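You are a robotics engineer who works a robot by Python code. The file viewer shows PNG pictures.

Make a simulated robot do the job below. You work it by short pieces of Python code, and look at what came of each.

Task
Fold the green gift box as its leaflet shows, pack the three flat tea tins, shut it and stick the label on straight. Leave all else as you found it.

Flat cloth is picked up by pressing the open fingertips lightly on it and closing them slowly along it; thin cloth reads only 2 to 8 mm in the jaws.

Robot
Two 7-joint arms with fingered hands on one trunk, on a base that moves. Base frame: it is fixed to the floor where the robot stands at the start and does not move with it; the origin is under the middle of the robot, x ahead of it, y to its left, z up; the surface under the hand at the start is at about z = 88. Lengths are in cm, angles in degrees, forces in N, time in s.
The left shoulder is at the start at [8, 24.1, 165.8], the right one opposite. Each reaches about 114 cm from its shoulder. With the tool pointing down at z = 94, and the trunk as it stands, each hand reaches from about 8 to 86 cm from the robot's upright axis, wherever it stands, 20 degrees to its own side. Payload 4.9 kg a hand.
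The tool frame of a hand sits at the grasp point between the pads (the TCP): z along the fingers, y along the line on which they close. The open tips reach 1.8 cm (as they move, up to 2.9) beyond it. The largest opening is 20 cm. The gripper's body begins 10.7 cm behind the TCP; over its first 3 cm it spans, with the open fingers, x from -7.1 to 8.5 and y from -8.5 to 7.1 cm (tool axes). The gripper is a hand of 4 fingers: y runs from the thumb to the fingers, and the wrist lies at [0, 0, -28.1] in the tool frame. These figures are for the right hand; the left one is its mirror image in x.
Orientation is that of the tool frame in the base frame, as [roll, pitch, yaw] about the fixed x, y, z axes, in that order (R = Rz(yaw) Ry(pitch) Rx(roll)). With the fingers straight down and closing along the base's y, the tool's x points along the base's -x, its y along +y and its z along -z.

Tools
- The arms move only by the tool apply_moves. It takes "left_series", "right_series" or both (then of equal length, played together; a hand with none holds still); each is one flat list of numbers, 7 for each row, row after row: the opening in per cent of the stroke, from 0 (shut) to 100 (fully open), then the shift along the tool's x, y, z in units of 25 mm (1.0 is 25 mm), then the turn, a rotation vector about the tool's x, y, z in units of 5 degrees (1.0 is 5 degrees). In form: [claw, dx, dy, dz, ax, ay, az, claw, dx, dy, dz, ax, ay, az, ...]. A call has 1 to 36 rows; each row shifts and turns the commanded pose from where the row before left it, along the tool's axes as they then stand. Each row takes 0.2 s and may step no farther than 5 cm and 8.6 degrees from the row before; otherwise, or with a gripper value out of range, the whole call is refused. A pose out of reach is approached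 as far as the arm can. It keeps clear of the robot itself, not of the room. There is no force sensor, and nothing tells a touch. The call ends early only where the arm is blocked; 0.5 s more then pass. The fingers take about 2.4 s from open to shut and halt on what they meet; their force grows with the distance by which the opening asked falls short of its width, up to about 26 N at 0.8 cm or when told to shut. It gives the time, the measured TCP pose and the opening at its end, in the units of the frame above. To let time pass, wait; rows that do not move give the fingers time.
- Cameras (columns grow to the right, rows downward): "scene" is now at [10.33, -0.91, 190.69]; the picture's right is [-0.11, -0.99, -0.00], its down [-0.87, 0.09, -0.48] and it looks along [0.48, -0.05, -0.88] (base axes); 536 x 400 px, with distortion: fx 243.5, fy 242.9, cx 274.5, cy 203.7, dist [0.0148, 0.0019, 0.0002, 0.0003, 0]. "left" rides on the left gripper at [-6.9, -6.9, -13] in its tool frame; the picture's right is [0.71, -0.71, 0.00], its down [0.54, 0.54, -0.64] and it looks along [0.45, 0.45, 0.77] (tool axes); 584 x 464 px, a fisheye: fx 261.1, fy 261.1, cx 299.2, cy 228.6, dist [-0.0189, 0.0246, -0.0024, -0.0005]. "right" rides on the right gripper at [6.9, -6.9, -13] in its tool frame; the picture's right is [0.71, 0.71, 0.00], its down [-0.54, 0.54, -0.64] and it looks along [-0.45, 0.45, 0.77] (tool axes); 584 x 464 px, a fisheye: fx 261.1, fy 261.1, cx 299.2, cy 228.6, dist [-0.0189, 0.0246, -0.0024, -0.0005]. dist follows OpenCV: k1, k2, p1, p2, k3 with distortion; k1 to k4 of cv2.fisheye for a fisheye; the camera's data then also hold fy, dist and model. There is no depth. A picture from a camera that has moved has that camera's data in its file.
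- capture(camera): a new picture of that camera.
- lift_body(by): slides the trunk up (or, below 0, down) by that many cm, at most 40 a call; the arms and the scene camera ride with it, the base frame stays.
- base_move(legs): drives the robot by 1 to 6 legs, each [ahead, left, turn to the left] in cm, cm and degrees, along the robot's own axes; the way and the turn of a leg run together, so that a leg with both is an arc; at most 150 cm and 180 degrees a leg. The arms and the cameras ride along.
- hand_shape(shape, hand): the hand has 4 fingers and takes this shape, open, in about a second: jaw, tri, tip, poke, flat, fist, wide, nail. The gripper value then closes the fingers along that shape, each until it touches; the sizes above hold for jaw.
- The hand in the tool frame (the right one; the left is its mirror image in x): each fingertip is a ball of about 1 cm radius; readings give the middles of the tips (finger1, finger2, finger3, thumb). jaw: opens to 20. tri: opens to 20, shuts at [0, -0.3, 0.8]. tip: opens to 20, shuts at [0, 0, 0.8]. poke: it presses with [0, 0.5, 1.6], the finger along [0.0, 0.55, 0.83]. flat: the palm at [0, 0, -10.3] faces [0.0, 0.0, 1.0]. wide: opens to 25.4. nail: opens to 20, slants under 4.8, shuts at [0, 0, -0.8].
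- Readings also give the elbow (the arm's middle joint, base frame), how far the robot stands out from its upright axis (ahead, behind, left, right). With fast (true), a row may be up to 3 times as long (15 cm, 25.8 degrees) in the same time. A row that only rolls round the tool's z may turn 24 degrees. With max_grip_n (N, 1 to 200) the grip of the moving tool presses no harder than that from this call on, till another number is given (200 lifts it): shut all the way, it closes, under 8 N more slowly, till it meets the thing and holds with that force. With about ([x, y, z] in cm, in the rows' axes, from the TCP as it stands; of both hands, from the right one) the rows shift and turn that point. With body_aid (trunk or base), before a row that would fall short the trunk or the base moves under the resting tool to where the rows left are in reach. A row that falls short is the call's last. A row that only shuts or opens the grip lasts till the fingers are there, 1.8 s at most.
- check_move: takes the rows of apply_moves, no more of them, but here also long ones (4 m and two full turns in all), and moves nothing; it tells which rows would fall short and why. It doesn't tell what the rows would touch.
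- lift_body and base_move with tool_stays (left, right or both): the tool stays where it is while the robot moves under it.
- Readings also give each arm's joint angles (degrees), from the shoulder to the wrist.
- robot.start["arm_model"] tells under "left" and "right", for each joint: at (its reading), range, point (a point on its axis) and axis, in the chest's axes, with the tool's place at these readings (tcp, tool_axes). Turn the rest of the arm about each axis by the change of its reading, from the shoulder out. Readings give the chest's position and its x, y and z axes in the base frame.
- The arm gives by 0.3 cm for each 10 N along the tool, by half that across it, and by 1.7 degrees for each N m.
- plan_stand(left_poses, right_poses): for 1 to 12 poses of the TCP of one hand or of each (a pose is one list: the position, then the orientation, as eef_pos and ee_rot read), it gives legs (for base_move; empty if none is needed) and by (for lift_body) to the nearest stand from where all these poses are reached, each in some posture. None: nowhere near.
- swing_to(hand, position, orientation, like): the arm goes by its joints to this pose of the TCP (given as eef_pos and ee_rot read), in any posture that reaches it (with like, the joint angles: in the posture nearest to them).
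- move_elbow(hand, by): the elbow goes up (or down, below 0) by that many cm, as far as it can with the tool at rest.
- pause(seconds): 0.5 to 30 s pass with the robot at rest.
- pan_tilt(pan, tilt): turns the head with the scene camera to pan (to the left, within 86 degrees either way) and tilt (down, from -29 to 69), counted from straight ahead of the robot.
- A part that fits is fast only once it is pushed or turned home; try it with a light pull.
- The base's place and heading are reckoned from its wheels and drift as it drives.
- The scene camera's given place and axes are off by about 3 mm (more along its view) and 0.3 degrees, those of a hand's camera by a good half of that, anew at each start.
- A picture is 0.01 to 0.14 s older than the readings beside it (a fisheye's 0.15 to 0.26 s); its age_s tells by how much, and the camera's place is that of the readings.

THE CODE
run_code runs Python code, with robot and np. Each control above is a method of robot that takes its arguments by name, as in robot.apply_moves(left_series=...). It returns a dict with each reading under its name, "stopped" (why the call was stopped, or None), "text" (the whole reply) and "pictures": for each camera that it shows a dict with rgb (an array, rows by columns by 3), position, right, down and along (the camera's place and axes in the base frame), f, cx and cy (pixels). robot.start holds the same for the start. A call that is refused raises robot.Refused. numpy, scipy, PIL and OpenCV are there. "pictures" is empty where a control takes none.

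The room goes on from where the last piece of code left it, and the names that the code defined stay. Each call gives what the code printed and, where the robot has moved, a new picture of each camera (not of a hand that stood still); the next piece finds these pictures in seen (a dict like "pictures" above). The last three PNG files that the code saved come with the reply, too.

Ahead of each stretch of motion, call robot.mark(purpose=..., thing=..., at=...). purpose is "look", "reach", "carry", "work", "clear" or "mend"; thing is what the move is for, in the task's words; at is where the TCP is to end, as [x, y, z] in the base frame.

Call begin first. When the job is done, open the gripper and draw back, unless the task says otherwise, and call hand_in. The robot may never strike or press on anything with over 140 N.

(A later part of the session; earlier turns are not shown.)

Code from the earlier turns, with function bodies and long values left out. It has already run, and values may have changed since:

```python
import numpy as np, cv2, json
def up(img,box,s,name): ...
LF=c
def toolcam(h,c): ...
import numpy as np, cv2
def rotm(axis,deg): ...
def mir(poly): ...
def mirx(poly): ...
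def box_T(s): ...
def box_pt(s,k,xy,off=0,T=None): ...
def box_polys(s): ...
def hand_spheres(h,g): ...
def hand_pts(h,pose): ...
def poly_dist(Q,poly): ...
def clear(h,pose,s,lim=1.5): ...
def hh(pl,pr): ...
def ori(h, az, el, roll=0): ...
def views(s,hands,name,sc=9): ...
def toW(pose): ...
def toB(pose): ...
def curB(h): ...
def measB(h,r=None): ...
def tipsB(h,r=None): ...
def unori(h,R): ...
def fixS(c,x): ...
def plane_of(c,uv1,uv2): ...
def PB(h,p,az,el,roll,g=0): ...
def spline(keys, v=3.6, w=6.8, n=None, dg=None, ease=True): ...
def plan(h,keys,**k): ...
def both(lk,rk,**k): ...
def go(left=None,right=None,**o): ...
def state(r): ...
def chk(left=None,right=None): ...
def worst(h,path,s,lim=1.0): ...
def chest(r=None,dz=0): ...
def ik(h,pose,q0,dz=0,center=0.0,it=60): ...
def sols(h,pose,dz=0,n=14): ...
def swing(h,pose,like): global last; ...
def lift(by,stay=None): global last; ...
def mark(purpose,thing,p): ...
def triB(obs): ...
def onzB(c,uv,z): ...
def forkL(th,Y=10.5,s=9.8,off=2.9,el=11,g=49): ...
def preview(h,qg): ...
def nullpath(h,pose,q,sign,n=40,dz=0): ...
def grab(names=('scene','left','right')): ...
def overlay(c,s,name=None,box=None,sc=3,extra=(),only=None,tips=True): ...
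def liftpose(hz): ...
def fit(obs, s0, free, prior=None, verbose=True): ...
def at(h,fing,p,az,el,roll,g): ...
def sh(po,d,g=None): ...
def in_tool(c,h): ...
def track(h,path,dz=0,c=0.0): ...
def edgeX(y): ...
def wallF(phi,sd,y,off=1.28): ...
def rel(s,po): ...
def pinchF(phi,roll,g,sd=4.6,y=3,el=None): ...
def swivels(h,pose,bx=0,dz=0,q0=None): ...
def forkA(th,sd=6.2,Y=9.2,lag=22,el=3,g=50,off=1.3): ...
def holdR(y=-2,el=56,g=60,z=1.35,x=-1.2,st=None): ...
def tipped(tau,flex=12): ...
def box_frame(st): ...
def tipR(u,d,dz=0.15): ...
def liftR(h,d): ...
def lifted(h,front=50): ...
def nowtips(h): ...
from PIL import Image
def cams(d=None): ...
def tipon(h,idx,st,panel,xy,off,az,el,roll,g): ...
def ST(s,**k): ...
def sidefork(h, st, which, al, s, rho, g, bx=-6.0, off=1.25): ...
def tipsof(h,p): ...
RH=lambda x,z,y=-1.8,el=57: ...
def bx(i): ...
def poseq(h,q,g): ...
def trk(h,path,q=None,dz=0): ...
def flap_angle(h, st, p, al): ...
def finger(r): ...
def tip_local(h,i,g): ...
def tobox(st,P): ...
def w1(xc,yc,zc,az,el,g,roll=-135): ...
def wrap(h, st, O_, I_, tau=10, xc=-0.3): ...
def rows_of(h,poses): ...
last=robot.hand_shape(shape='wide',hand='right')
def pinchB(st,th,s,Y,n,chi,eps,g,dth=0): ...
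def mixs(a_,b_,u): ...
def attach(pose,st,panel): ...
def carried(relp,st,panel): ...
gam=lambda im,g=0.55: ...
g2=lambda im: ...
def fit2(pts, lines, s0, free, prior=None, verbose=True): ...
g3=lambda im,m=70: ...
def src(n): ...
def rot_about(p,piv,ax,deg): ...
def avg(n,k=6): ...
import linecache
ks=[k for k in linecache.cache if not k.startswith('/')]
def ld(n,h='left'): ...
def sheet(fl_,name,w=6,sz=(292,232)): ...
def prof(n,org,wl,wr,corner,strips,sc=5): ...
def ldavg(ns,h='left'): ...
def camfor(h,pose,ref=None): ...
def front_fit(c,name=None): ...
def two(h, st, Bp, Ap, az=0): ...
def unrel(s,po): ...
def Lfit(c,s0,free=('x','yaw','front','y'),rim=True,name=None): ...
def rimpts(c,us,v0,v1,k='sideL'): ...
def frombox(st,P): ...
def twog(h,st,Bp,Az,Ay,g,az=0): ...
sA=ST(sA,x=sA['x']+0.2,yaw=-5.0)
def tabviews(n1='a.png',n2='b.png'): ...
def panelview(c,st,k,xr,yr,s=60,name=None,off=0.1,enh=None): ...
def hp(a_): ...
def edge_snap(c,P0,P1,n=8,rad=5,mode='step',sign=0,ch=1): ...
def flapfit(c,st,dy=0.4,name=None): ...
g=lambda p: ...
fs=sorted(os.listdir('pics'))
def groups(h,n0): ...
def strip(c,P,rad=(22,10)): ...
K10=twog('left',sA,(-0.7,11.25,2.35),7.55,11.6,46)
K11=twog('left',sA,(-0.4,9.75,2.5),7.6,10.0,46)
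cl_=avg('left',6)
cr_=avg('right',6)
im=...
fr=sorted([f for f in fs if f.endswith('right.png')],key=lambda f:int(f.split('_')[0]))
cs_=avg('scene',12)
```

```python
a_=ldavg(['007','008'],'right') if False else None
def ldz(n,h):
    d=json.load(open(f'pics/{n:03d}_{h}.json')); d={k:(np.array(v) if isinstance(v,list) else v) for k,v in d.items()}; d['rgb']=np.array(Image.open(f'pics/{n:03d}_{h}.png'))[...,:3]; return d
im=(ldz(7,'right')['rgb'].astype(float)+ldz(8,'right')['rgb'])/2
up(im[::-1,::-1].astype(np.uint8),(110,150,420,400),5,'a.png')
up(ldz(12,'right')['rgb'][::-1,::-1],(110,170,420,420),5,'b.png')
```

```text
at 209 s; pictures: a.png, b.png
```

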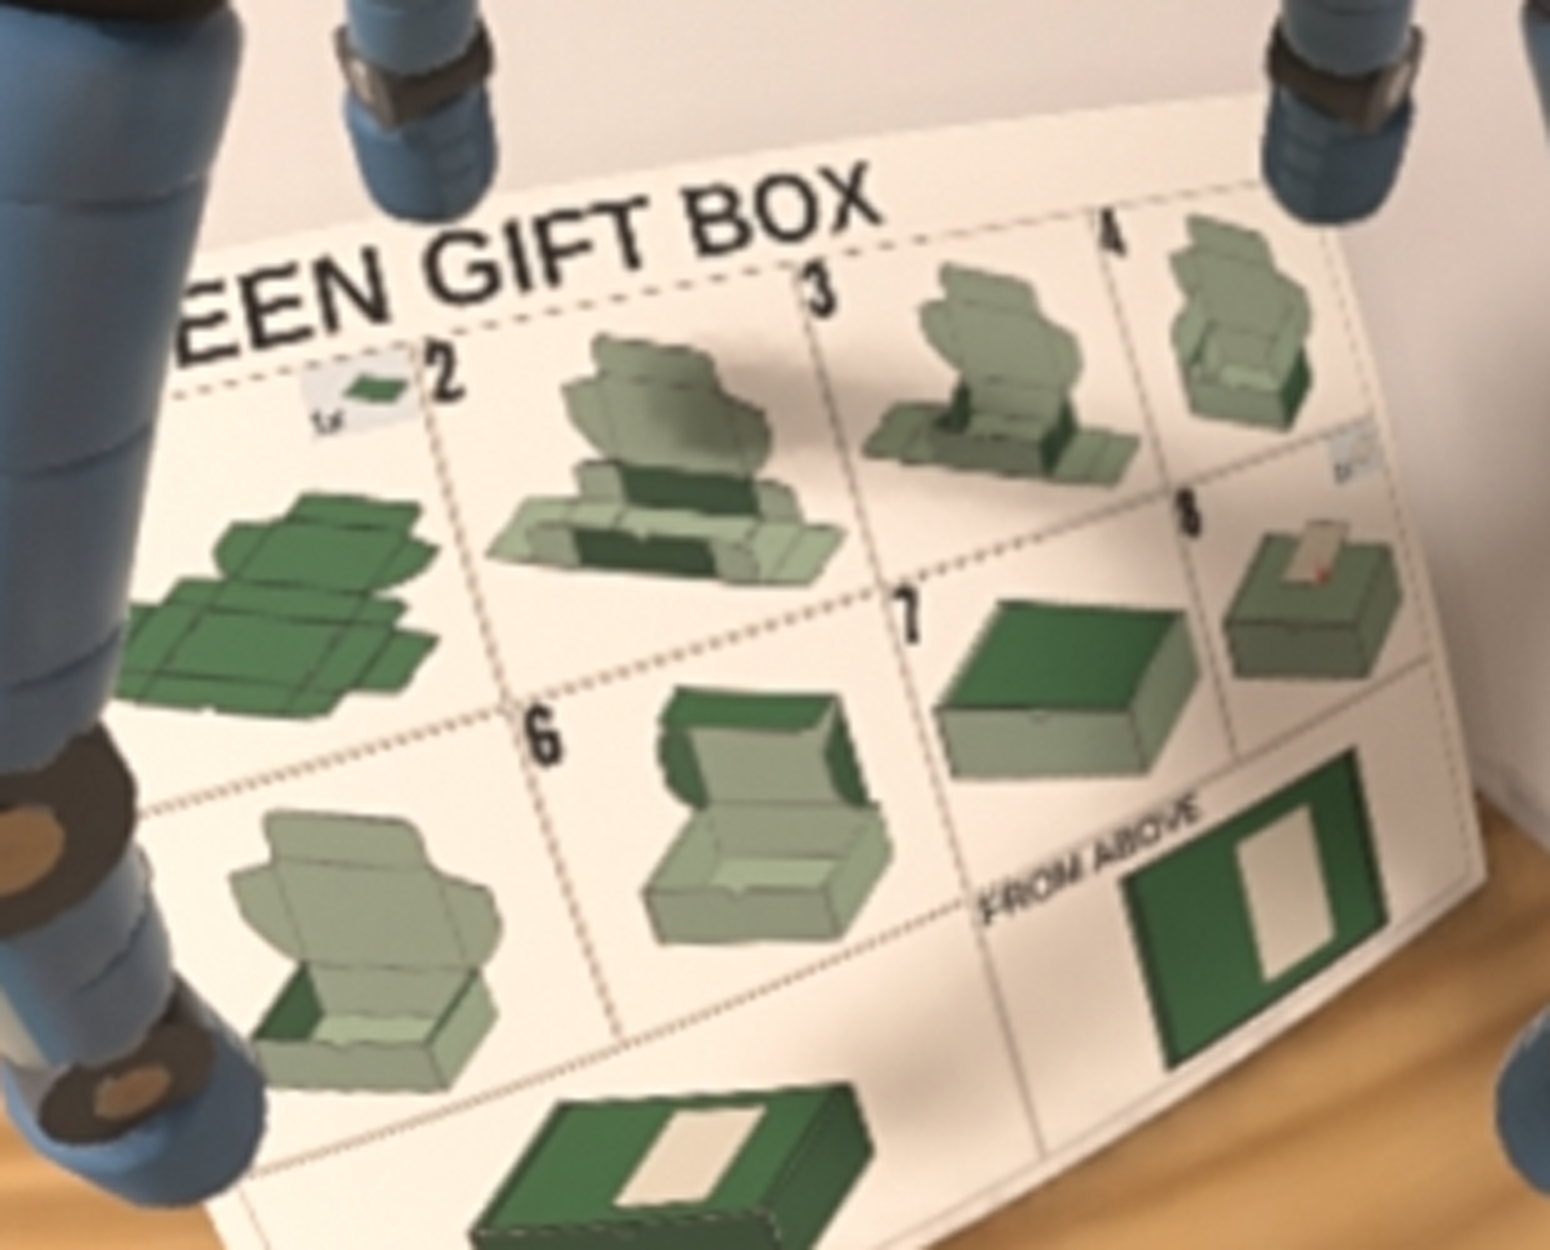

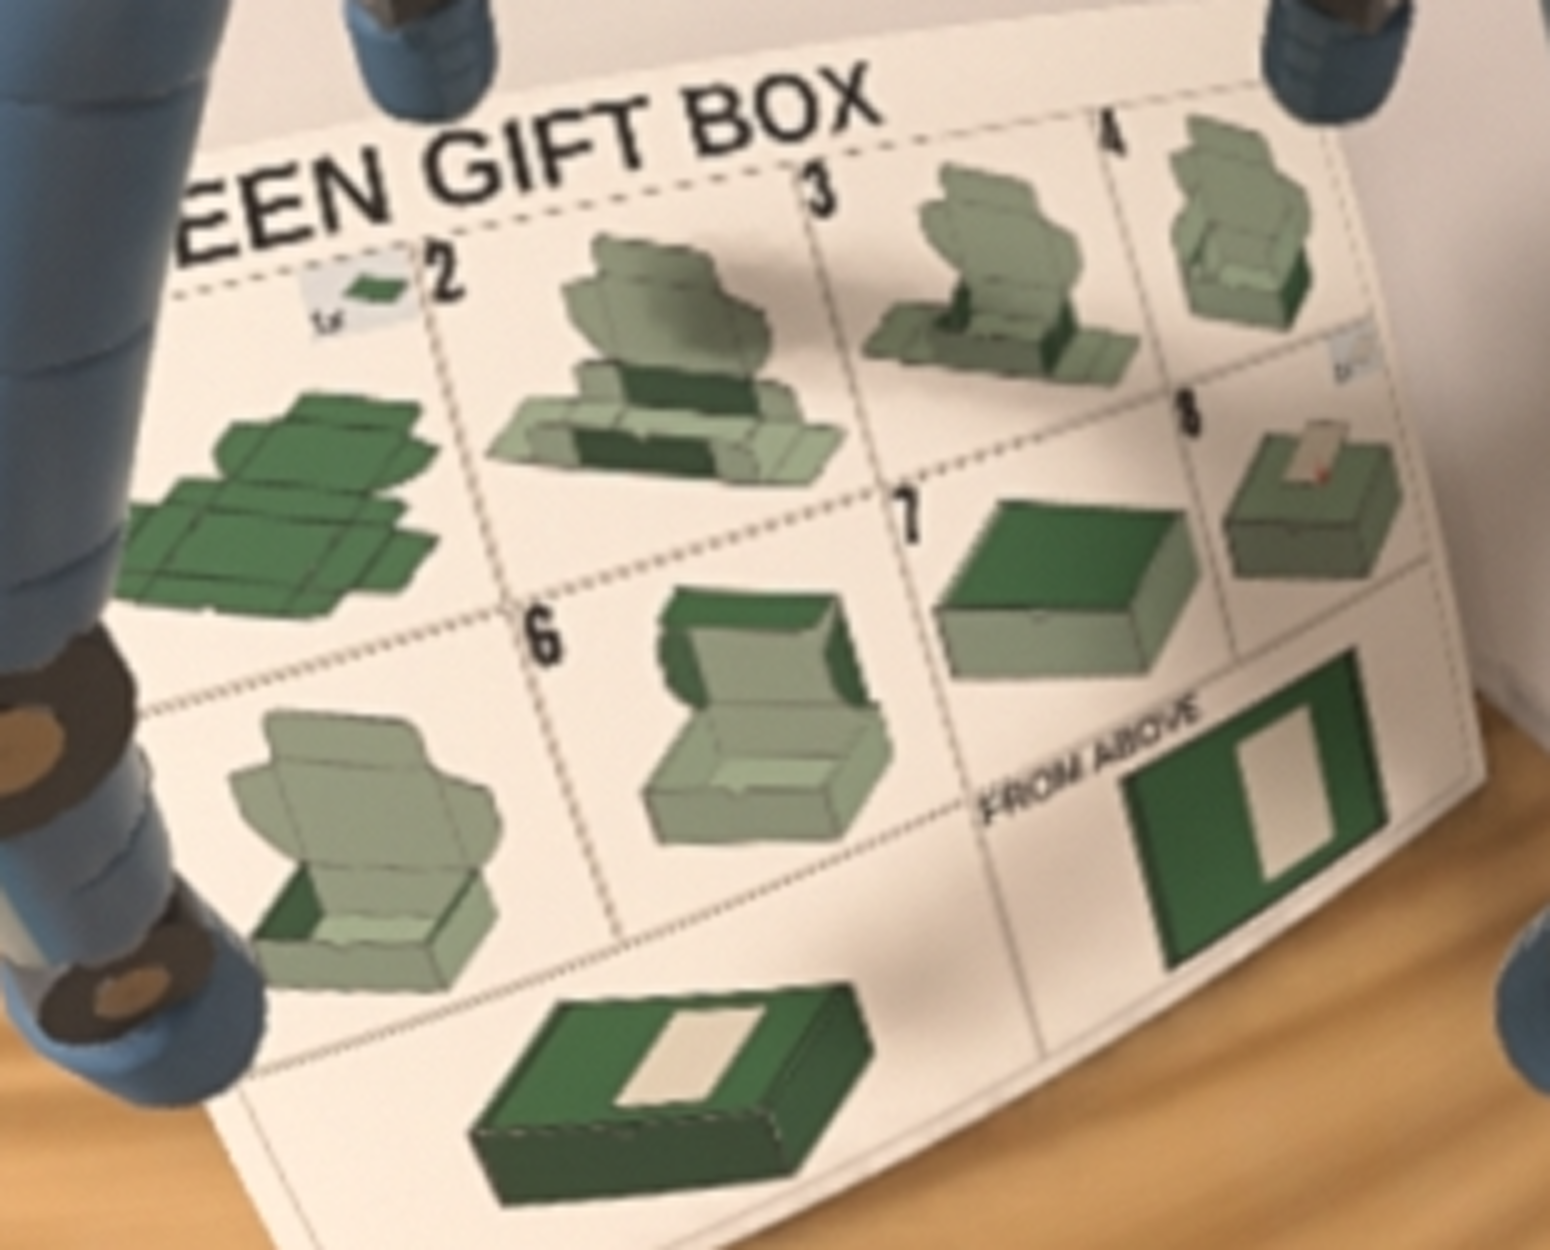

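```python
import inspect
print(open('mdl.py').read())
c_=grab()
from PIL import Image
for n in c_:
    im=Image.fromarray(c_[n]['rgb'].astype(np.uint8)); im=im.resize((im.width*2,im.height*2),Image.LANCZOS); im.save(f'now_{n}.png')
state(last); print(sA)
```

```text
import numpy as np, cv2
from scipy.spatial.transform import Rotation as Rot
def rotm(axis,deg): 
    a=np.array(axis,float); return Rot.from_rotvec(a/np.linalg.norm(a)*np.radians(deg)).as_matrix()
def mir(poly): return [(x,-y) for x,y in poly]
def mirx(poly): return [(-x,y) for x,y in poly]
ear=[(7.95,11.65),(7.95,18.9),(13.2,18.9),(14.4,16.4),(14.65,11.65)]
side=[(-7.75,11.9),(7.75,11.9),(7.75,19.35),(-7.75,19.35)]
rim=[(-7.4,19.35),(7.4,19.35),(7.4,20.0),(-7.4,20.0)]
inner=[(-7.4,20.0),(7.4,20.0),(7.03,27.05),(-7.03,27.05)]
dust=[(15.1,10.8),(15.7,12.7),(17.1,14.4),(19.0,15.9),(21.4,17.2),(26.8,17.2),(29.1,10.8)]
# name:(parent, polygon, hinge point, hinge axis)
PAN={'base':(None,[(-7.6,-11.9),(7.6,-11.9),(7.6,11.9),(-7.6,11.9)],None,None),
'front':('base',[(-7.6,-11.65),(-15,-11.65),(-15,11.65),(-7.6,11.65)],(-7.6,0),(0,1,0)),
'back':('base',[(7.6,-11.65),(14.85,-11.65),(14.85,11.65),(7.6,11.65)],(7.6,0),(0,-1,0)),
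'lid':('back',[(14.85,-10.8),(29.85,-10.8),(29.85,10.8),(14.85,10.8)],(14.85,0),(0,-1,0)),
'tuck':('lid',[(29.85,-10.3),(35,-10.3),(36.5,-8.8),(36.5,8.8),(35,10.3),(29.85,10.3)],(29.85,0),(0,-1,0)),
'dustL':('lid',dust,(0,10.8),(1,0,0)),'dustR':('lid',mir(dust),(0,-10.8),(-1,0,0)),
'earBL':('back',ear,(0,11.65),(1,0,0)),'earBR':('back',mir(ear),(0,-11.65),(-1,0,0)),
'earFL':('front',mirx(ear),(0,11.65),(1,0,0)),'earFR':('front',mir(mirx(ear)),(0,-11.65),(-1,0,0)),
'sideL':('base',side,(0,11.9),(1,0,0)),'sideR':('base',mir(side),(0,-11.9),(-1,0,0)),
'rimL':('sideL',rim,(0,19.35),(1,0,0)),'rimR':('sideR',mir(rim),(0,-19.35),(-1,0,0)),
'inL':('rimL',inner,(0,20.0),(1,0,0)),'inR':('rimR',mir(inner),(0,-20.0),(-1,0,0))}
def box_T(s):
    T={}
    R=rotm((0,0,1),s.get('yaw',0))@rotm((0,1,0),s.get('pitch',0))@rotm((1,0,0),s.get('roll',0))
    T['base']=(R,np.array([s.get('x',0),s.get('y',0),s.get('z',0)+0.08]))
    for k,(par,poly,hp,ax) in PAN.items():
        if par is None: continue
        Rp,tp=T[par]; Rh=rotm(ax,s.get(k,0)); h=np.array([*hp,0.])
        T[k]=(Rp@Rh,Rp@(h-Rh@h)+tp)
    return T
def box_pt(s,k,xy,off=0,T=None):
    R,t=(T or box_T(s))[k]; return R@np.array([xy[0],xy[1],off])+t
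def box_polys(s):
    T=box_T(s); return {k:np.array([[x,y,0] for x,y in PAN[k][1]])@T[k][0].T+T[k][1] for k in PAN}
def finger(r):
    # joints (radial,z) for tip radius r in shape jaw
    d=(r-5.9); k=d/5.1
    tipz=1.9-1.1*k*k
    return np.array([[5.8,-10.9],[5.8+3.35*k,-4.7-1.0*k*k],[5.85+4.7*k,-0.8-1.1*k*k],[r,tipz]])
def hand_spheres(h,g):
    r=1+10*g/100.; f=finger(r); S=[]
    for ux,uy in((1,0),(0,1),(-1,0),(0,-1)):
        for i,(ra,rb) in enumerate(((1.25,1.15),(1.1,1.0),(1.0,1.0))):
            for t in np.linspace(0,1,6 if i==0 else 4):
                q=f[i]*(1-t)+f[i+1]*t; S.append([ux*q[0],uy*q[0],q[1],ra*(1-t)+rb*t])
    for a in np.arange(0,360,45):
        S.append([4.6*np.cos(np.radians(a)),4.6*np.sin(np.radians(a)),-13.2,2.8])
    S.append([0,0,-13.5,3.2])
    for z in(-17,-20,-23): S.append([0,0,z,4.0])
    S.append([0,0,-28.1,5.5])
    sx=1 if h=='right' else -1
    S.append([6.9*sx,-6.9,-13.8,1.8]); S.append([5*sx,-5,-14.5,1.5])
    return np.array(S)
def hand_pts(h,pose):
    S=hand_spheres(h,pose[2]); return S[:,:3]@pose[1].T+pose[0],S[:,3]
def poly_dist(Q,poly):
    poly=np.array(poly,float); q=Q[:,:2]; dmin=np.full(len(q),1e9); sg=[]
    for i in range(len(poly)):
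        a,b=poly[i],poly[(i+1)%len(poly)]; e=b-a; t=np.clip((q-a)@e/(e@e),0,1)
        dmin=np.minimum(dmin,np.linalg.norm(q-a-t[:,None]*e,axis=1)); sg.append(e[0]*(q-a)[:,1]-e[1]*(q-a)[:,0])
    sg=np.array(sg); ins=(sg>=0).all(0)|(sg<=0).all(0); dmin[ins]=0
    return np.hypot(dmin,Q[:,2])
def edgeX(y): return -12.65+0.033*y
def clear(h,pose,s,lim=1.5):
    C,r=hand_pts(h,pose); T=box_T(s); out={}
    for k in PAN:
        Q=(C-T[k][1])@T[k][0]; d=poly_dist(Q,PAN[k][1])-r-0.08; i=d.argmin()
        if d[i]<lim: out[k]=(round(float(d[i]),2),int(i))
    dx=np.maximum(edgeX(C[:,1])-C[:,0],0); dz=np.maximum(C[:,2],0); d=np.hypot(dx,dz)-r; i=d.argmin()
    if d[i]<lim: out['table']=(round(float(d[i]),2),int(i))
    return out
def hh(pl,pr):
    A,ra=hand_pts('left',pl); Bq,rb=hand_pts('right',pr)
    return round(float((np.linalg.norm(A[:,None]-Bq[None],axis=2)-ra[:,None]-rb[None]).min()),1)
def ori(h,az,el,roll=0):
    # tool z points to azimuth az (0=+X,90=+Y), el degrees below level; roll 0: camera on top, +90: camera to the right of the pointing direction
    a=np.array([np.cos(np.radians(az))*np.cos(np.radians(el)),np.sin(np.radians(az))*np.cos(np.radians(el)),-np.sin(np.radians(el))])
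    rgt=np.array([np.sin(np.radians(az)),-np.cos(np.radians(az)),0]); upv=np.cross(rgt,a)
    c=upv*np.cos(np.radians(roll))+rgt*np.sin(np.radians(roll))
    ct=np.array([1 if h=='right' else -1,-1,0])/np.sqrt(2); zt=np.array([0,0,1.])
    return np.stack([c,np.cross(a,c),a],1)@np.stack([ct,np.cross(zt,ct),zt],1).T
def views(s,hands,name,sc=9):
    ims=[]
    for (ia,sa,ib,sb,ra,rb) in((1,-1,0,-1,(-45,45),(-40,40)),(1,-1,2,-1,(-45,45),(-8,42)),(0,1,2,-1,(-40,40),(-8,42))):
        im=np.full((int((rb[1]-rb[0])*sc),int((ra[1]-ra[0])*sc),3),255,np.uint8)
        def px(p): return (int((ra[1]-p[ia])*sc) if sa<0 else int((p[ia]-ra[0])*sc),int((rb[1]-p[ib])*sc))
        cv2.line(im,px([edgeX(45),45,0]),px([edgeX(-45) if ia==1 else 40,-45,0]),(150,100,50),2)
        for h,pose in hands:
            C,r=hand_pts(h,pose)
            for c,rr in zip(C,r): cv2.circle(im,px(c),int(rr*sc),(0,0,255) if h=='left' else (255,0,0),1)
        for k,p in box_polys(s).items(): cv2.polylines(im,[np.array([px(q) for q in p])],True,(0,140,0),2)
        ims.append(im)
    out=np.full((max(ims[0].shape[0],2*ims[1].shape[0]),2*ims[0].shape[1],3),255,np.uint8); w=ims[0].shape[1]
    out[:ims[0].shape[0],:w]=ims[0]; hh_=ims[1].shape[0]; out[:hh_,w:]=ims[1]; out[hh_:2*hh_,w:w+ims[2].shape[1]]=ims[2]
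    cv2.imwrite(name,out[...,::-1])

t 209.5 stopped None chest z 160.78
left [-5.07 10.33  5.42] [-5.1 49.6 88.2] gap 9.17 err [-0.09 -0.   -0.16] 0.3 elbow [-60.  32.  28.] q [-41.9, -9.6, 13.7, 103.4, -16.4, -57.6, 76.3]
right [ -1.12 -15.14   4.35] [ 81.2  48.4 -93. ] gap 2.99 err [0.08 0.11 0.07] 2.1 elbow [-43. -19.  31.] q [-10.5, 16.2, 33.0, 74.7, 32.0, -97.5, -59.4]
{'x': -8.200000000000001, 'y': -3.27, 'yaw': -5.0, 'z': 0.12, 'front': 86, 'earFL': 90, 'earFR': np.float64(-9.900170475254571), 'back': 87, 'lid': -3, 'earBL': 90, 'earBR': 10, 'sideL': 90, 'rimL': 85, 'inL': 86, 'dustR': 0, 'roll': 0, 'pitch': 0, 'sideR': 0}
at 209 s; pictures: now_scene.png, now_left.png, now_right.png
```

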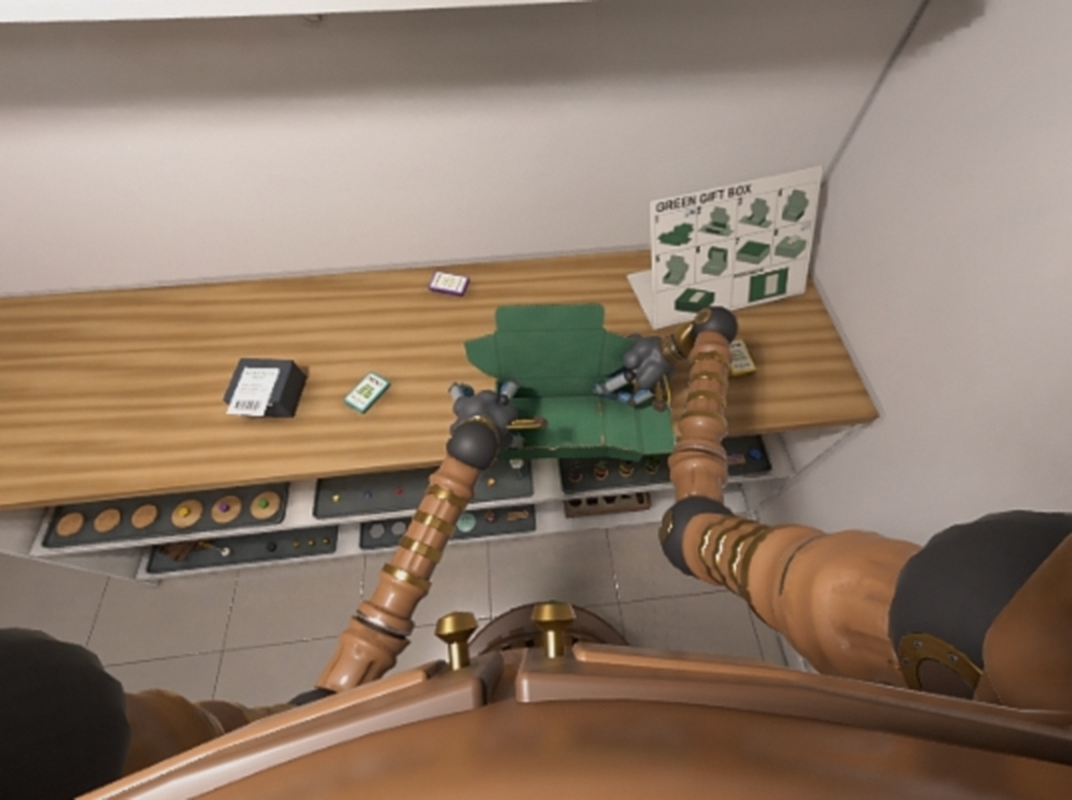

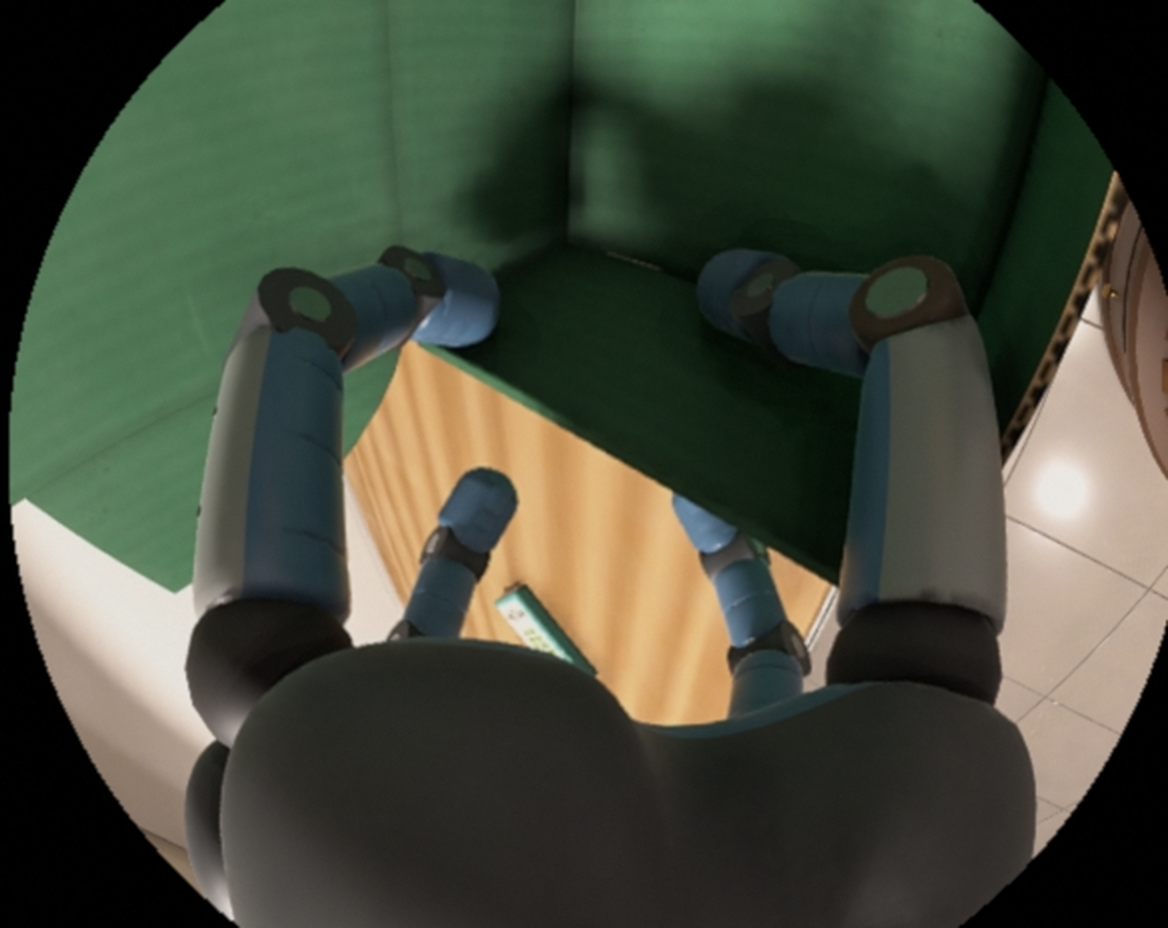

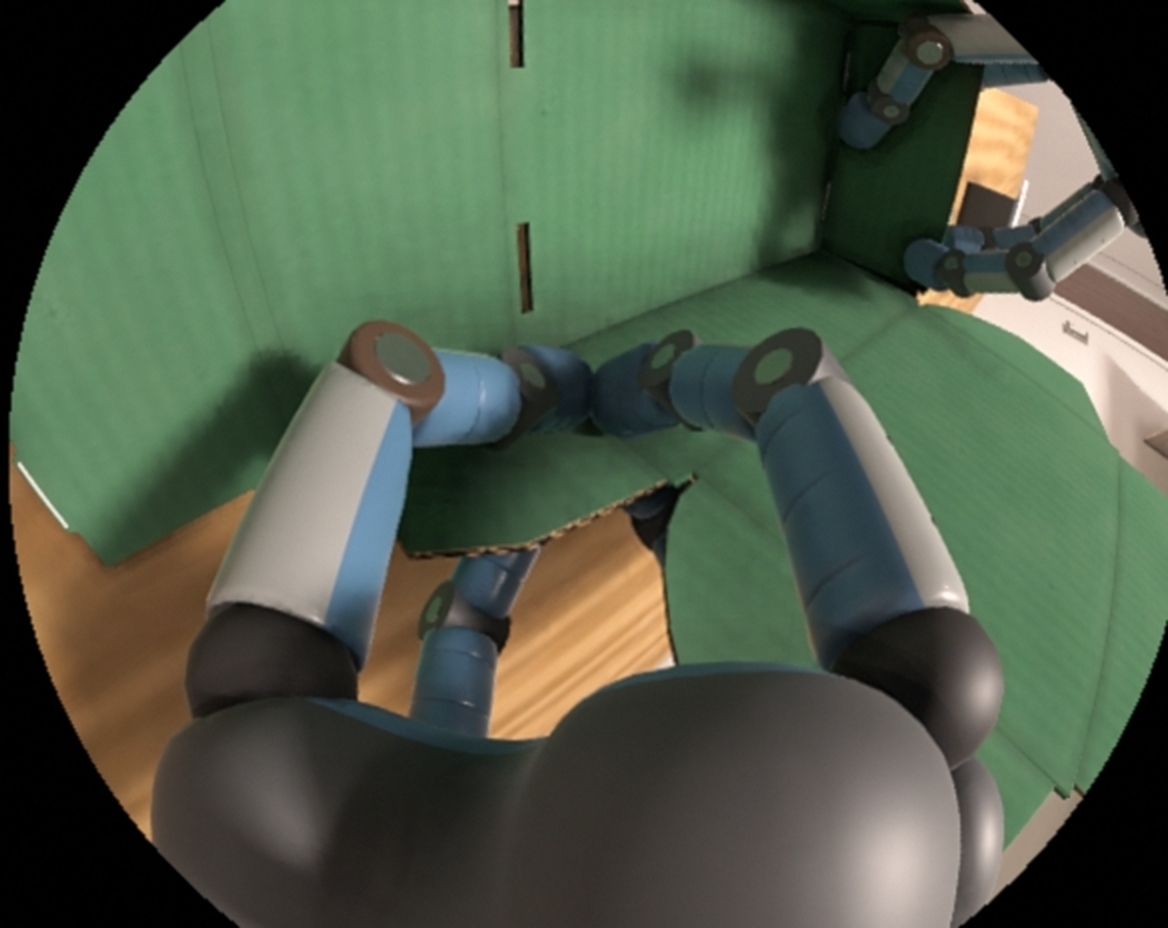

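```python
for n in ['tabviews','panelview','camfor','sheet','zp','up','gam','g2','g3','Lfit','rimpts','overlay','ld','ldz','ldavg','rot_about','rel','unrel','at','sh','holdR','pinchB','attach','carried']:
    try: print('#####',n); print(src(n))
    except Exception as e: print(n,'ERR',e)
cl_=avg('left',12); cr_=avg('right',12)
tabviews()
```

```text
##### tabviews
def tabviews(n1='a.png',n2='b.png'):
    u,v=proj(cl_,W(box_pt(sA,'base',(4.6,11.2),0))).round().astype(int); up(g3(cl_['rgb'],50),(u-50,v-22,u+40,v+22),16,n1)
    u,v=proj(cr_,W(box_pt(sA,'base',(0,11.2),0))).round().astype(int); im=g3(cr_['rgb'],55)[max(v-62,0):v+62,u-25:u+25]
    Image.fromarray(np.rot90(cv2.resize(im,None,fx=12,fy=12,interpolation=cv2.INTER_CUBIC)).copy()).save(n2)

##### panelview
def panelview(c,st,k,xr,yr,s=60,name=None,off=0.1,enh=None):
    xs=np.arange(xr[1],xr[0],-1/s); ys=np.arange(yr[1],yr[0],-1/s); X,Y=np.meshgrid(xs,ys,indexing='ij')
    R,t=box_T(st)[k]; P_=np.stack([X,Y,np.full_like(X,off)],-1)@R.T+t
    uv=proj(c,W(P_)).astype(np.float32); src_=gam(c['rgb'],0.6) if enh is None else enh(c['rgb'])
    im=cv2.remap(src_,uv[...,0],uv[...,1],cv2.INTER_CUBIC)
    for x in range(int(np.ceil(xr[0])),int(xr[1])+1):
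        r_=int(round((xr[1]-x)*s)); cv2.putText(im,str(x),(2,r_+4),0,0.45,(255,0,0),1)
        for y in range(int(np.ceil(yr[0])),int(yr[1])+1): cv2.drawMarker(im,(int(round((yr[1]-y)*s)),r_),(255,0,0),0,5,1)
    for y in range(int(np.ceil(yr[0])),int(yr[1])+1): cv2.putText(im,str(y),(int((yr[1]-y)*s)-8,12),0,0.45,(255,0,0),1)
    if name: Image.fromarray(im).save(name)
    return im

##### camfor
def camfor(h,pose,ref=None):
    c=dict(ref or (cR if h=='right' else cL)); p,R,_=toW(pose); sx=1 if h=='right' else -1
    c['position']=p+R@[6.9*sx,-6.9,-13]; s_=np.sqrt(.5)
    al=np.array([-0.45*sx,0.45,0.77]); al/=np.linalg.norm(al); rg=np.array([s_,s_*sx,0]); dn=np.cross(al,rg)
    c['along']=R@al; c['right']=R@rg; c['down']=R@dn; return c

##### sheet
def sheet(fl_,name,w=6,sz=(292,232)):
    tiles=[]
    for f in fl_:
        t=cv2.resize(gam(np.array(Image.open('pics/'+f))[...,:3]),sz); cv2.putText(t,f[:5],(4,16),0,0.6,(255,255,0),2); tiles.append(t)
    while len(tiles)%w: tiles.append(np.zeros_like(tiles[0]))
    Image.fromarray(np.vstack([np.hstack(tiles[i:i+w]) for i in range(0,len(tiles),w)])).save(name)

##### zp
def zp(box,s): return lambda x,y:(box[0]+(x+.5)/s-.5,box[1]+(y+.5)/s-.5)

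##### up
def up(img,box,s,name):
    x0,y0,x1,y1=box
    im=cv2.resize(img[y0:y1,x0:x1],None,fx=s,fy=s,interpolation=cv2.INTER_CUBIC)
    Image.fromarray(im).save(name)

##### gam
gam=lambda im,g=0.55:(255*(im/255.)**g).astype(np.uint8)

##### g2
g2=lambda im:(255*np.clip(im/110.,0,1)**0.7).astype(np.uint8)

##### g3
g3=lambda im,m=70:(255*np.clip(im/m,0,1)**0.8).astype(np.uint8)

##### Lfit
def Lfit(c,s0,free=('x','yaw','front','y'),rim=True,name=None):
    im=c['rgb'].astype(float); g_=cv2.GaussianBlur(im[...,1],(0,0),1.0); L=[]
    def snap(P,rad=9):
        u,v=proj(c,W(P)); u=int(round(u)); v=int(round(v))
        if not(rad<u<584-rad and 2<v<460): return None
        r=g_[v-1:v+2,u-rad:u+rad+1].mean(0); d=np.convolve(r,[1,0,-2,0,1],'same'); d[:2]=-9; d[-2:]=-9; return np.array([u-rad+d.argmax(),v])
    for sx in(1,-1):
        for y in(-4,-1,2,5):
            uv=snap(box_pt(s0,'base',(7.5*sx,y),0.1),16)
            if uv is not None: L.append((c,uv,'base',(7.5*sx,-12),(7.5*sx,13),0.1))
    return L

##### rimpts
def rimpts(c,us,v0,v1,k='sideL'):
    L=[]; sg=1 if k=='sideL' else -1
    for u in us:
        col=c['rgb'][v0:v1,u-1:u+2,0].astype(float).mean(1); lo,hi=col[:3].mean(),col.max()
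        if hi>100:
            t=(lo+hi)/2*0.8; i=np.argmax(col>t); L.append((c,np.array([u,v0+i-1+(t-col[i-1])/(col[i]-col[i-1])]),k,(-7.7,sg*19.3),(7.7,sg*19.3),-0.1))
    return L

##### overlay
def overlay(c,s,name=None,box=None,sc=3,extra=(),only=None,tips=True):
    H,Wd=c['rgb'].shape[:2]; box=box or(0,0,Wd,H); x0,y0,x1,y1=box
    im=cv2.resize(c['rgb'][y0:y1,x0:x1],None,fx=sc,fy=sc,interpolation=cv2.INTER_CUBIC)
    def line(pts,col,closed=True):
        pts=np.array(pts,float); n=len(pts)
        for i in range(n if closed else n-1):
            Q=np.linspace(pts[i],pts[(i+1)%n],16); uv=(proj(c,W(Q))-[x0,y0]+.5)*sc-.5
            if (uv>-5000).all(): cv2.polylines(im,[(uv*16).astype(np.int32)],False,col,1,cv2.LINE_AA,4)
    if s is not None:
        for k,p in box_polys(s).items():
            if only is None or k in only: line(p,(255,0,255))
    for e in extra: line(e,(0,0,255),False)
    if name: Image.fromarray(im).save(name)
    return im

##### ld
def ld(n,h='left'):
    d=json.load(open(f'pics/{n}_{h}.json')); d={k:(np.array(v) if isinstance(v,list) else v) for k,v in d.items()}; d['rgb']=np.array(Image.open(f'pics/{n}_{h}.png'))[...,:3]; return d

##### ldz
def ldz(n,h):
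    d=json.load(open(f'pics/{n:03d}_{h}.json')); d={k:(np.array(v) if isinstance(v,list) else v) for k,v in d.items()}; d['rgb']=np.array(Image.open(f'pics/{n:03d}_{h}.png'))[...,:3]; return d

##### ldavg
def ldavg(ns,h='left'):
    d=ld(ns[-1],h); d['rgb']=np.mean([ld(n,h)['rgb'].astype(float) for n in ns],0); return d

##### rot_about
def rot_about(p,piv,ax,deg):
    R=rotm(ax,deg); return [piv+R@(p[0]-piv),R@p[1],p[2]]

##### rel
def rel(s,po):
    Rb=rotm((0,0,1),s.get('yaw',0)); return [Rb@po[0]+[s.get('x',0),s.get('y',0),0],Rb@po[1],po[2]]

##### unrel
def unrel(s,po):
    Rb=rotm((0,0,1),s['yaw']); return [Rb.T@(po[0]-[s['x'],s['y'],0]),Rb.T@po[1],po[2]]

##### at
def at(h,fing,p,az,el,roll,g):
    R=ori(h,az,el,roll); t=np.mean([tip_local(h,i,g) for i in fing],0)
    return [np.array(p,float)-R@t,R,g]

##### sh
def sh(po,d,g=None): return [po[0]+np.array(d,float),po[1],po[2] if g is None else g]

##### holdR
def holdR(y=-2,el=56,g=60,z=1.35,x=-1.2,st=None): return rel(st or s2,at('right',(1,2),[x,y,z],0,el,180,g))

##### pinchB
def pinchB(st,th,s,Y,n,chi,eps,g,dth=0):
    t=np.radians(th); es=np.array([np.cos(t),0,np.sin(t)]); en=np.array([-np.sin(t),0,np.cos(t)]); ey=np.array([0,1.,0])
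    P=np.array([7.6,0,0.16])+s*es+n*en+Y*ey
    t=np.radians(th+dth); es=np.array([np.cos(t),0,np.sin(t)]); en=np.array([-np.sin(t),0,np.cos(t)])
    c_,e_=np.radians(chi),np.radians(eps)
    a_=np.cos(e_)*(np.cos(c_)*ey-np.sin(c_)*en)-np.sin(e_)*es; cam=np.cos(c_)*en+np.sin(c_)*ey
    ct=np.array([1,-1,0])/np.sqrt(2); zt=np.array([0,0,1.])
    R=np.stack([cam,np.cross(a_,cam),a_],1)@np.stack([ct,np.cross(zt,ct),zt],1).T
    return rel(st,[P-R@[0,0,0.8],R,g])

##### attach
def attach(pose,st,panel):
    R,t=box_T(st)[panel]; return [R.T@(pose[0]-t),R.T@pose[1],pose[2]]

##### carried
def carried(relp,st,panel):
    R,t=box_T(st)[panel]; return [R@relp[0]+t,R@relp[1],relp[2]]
at 209 s; pictures: a.png, b.png
```

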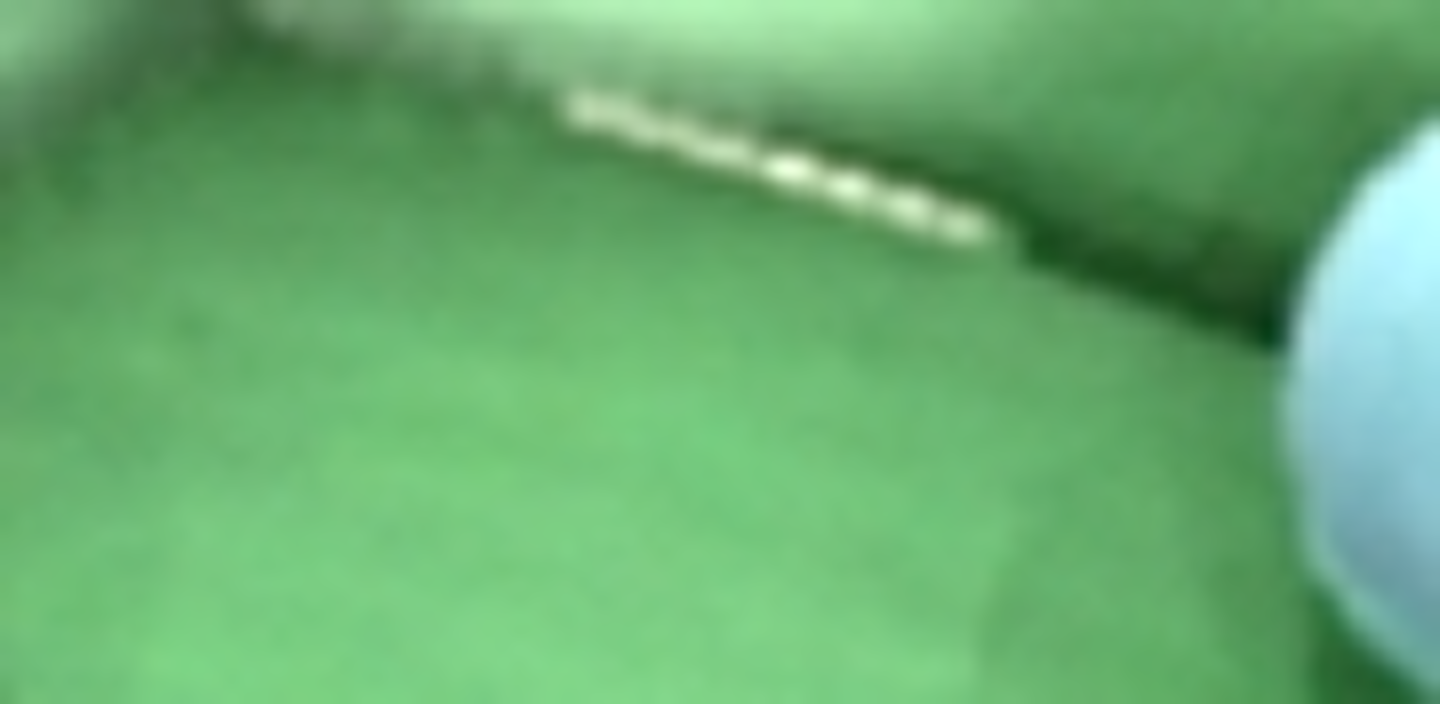

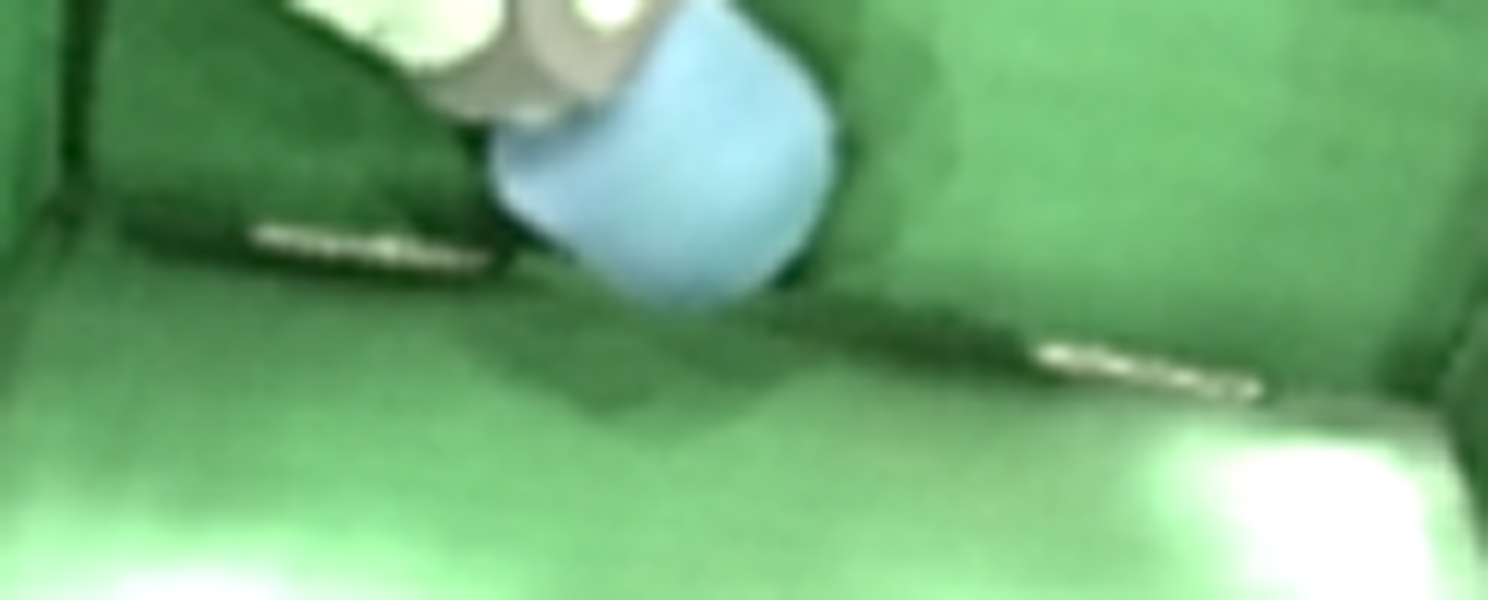

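```python
import os
fl_=sorted(f for f in os.listdir('pics') if f.endswith('.png'))
print(len(fl_),fl_[-12:])
fL=[f for f in fl_ if 'left' in f]; fR=[f for f in fl_ if 'right' in f]
print(len(fL),len(fR))
sheet(fL[-48:],'a.png',w=8,sz=(240,190))
sheet(fR[-48:],'b.png',w=8,sz=(240,190))
up(gam(cr_['rgb'],0.7),(0,215,70,295),14,'c.png')
```

```text
728 ['660_right.png', '661_right.png', '662_right.png', '663_right.png', '664_right.png', '665_right.png', '666_right.png', '667_right.png', '668_right.png', '669_right.png', '670_right.png', '671_right.png']
306 261
at 209 s; pictures: a.png, b.png, c.png
```

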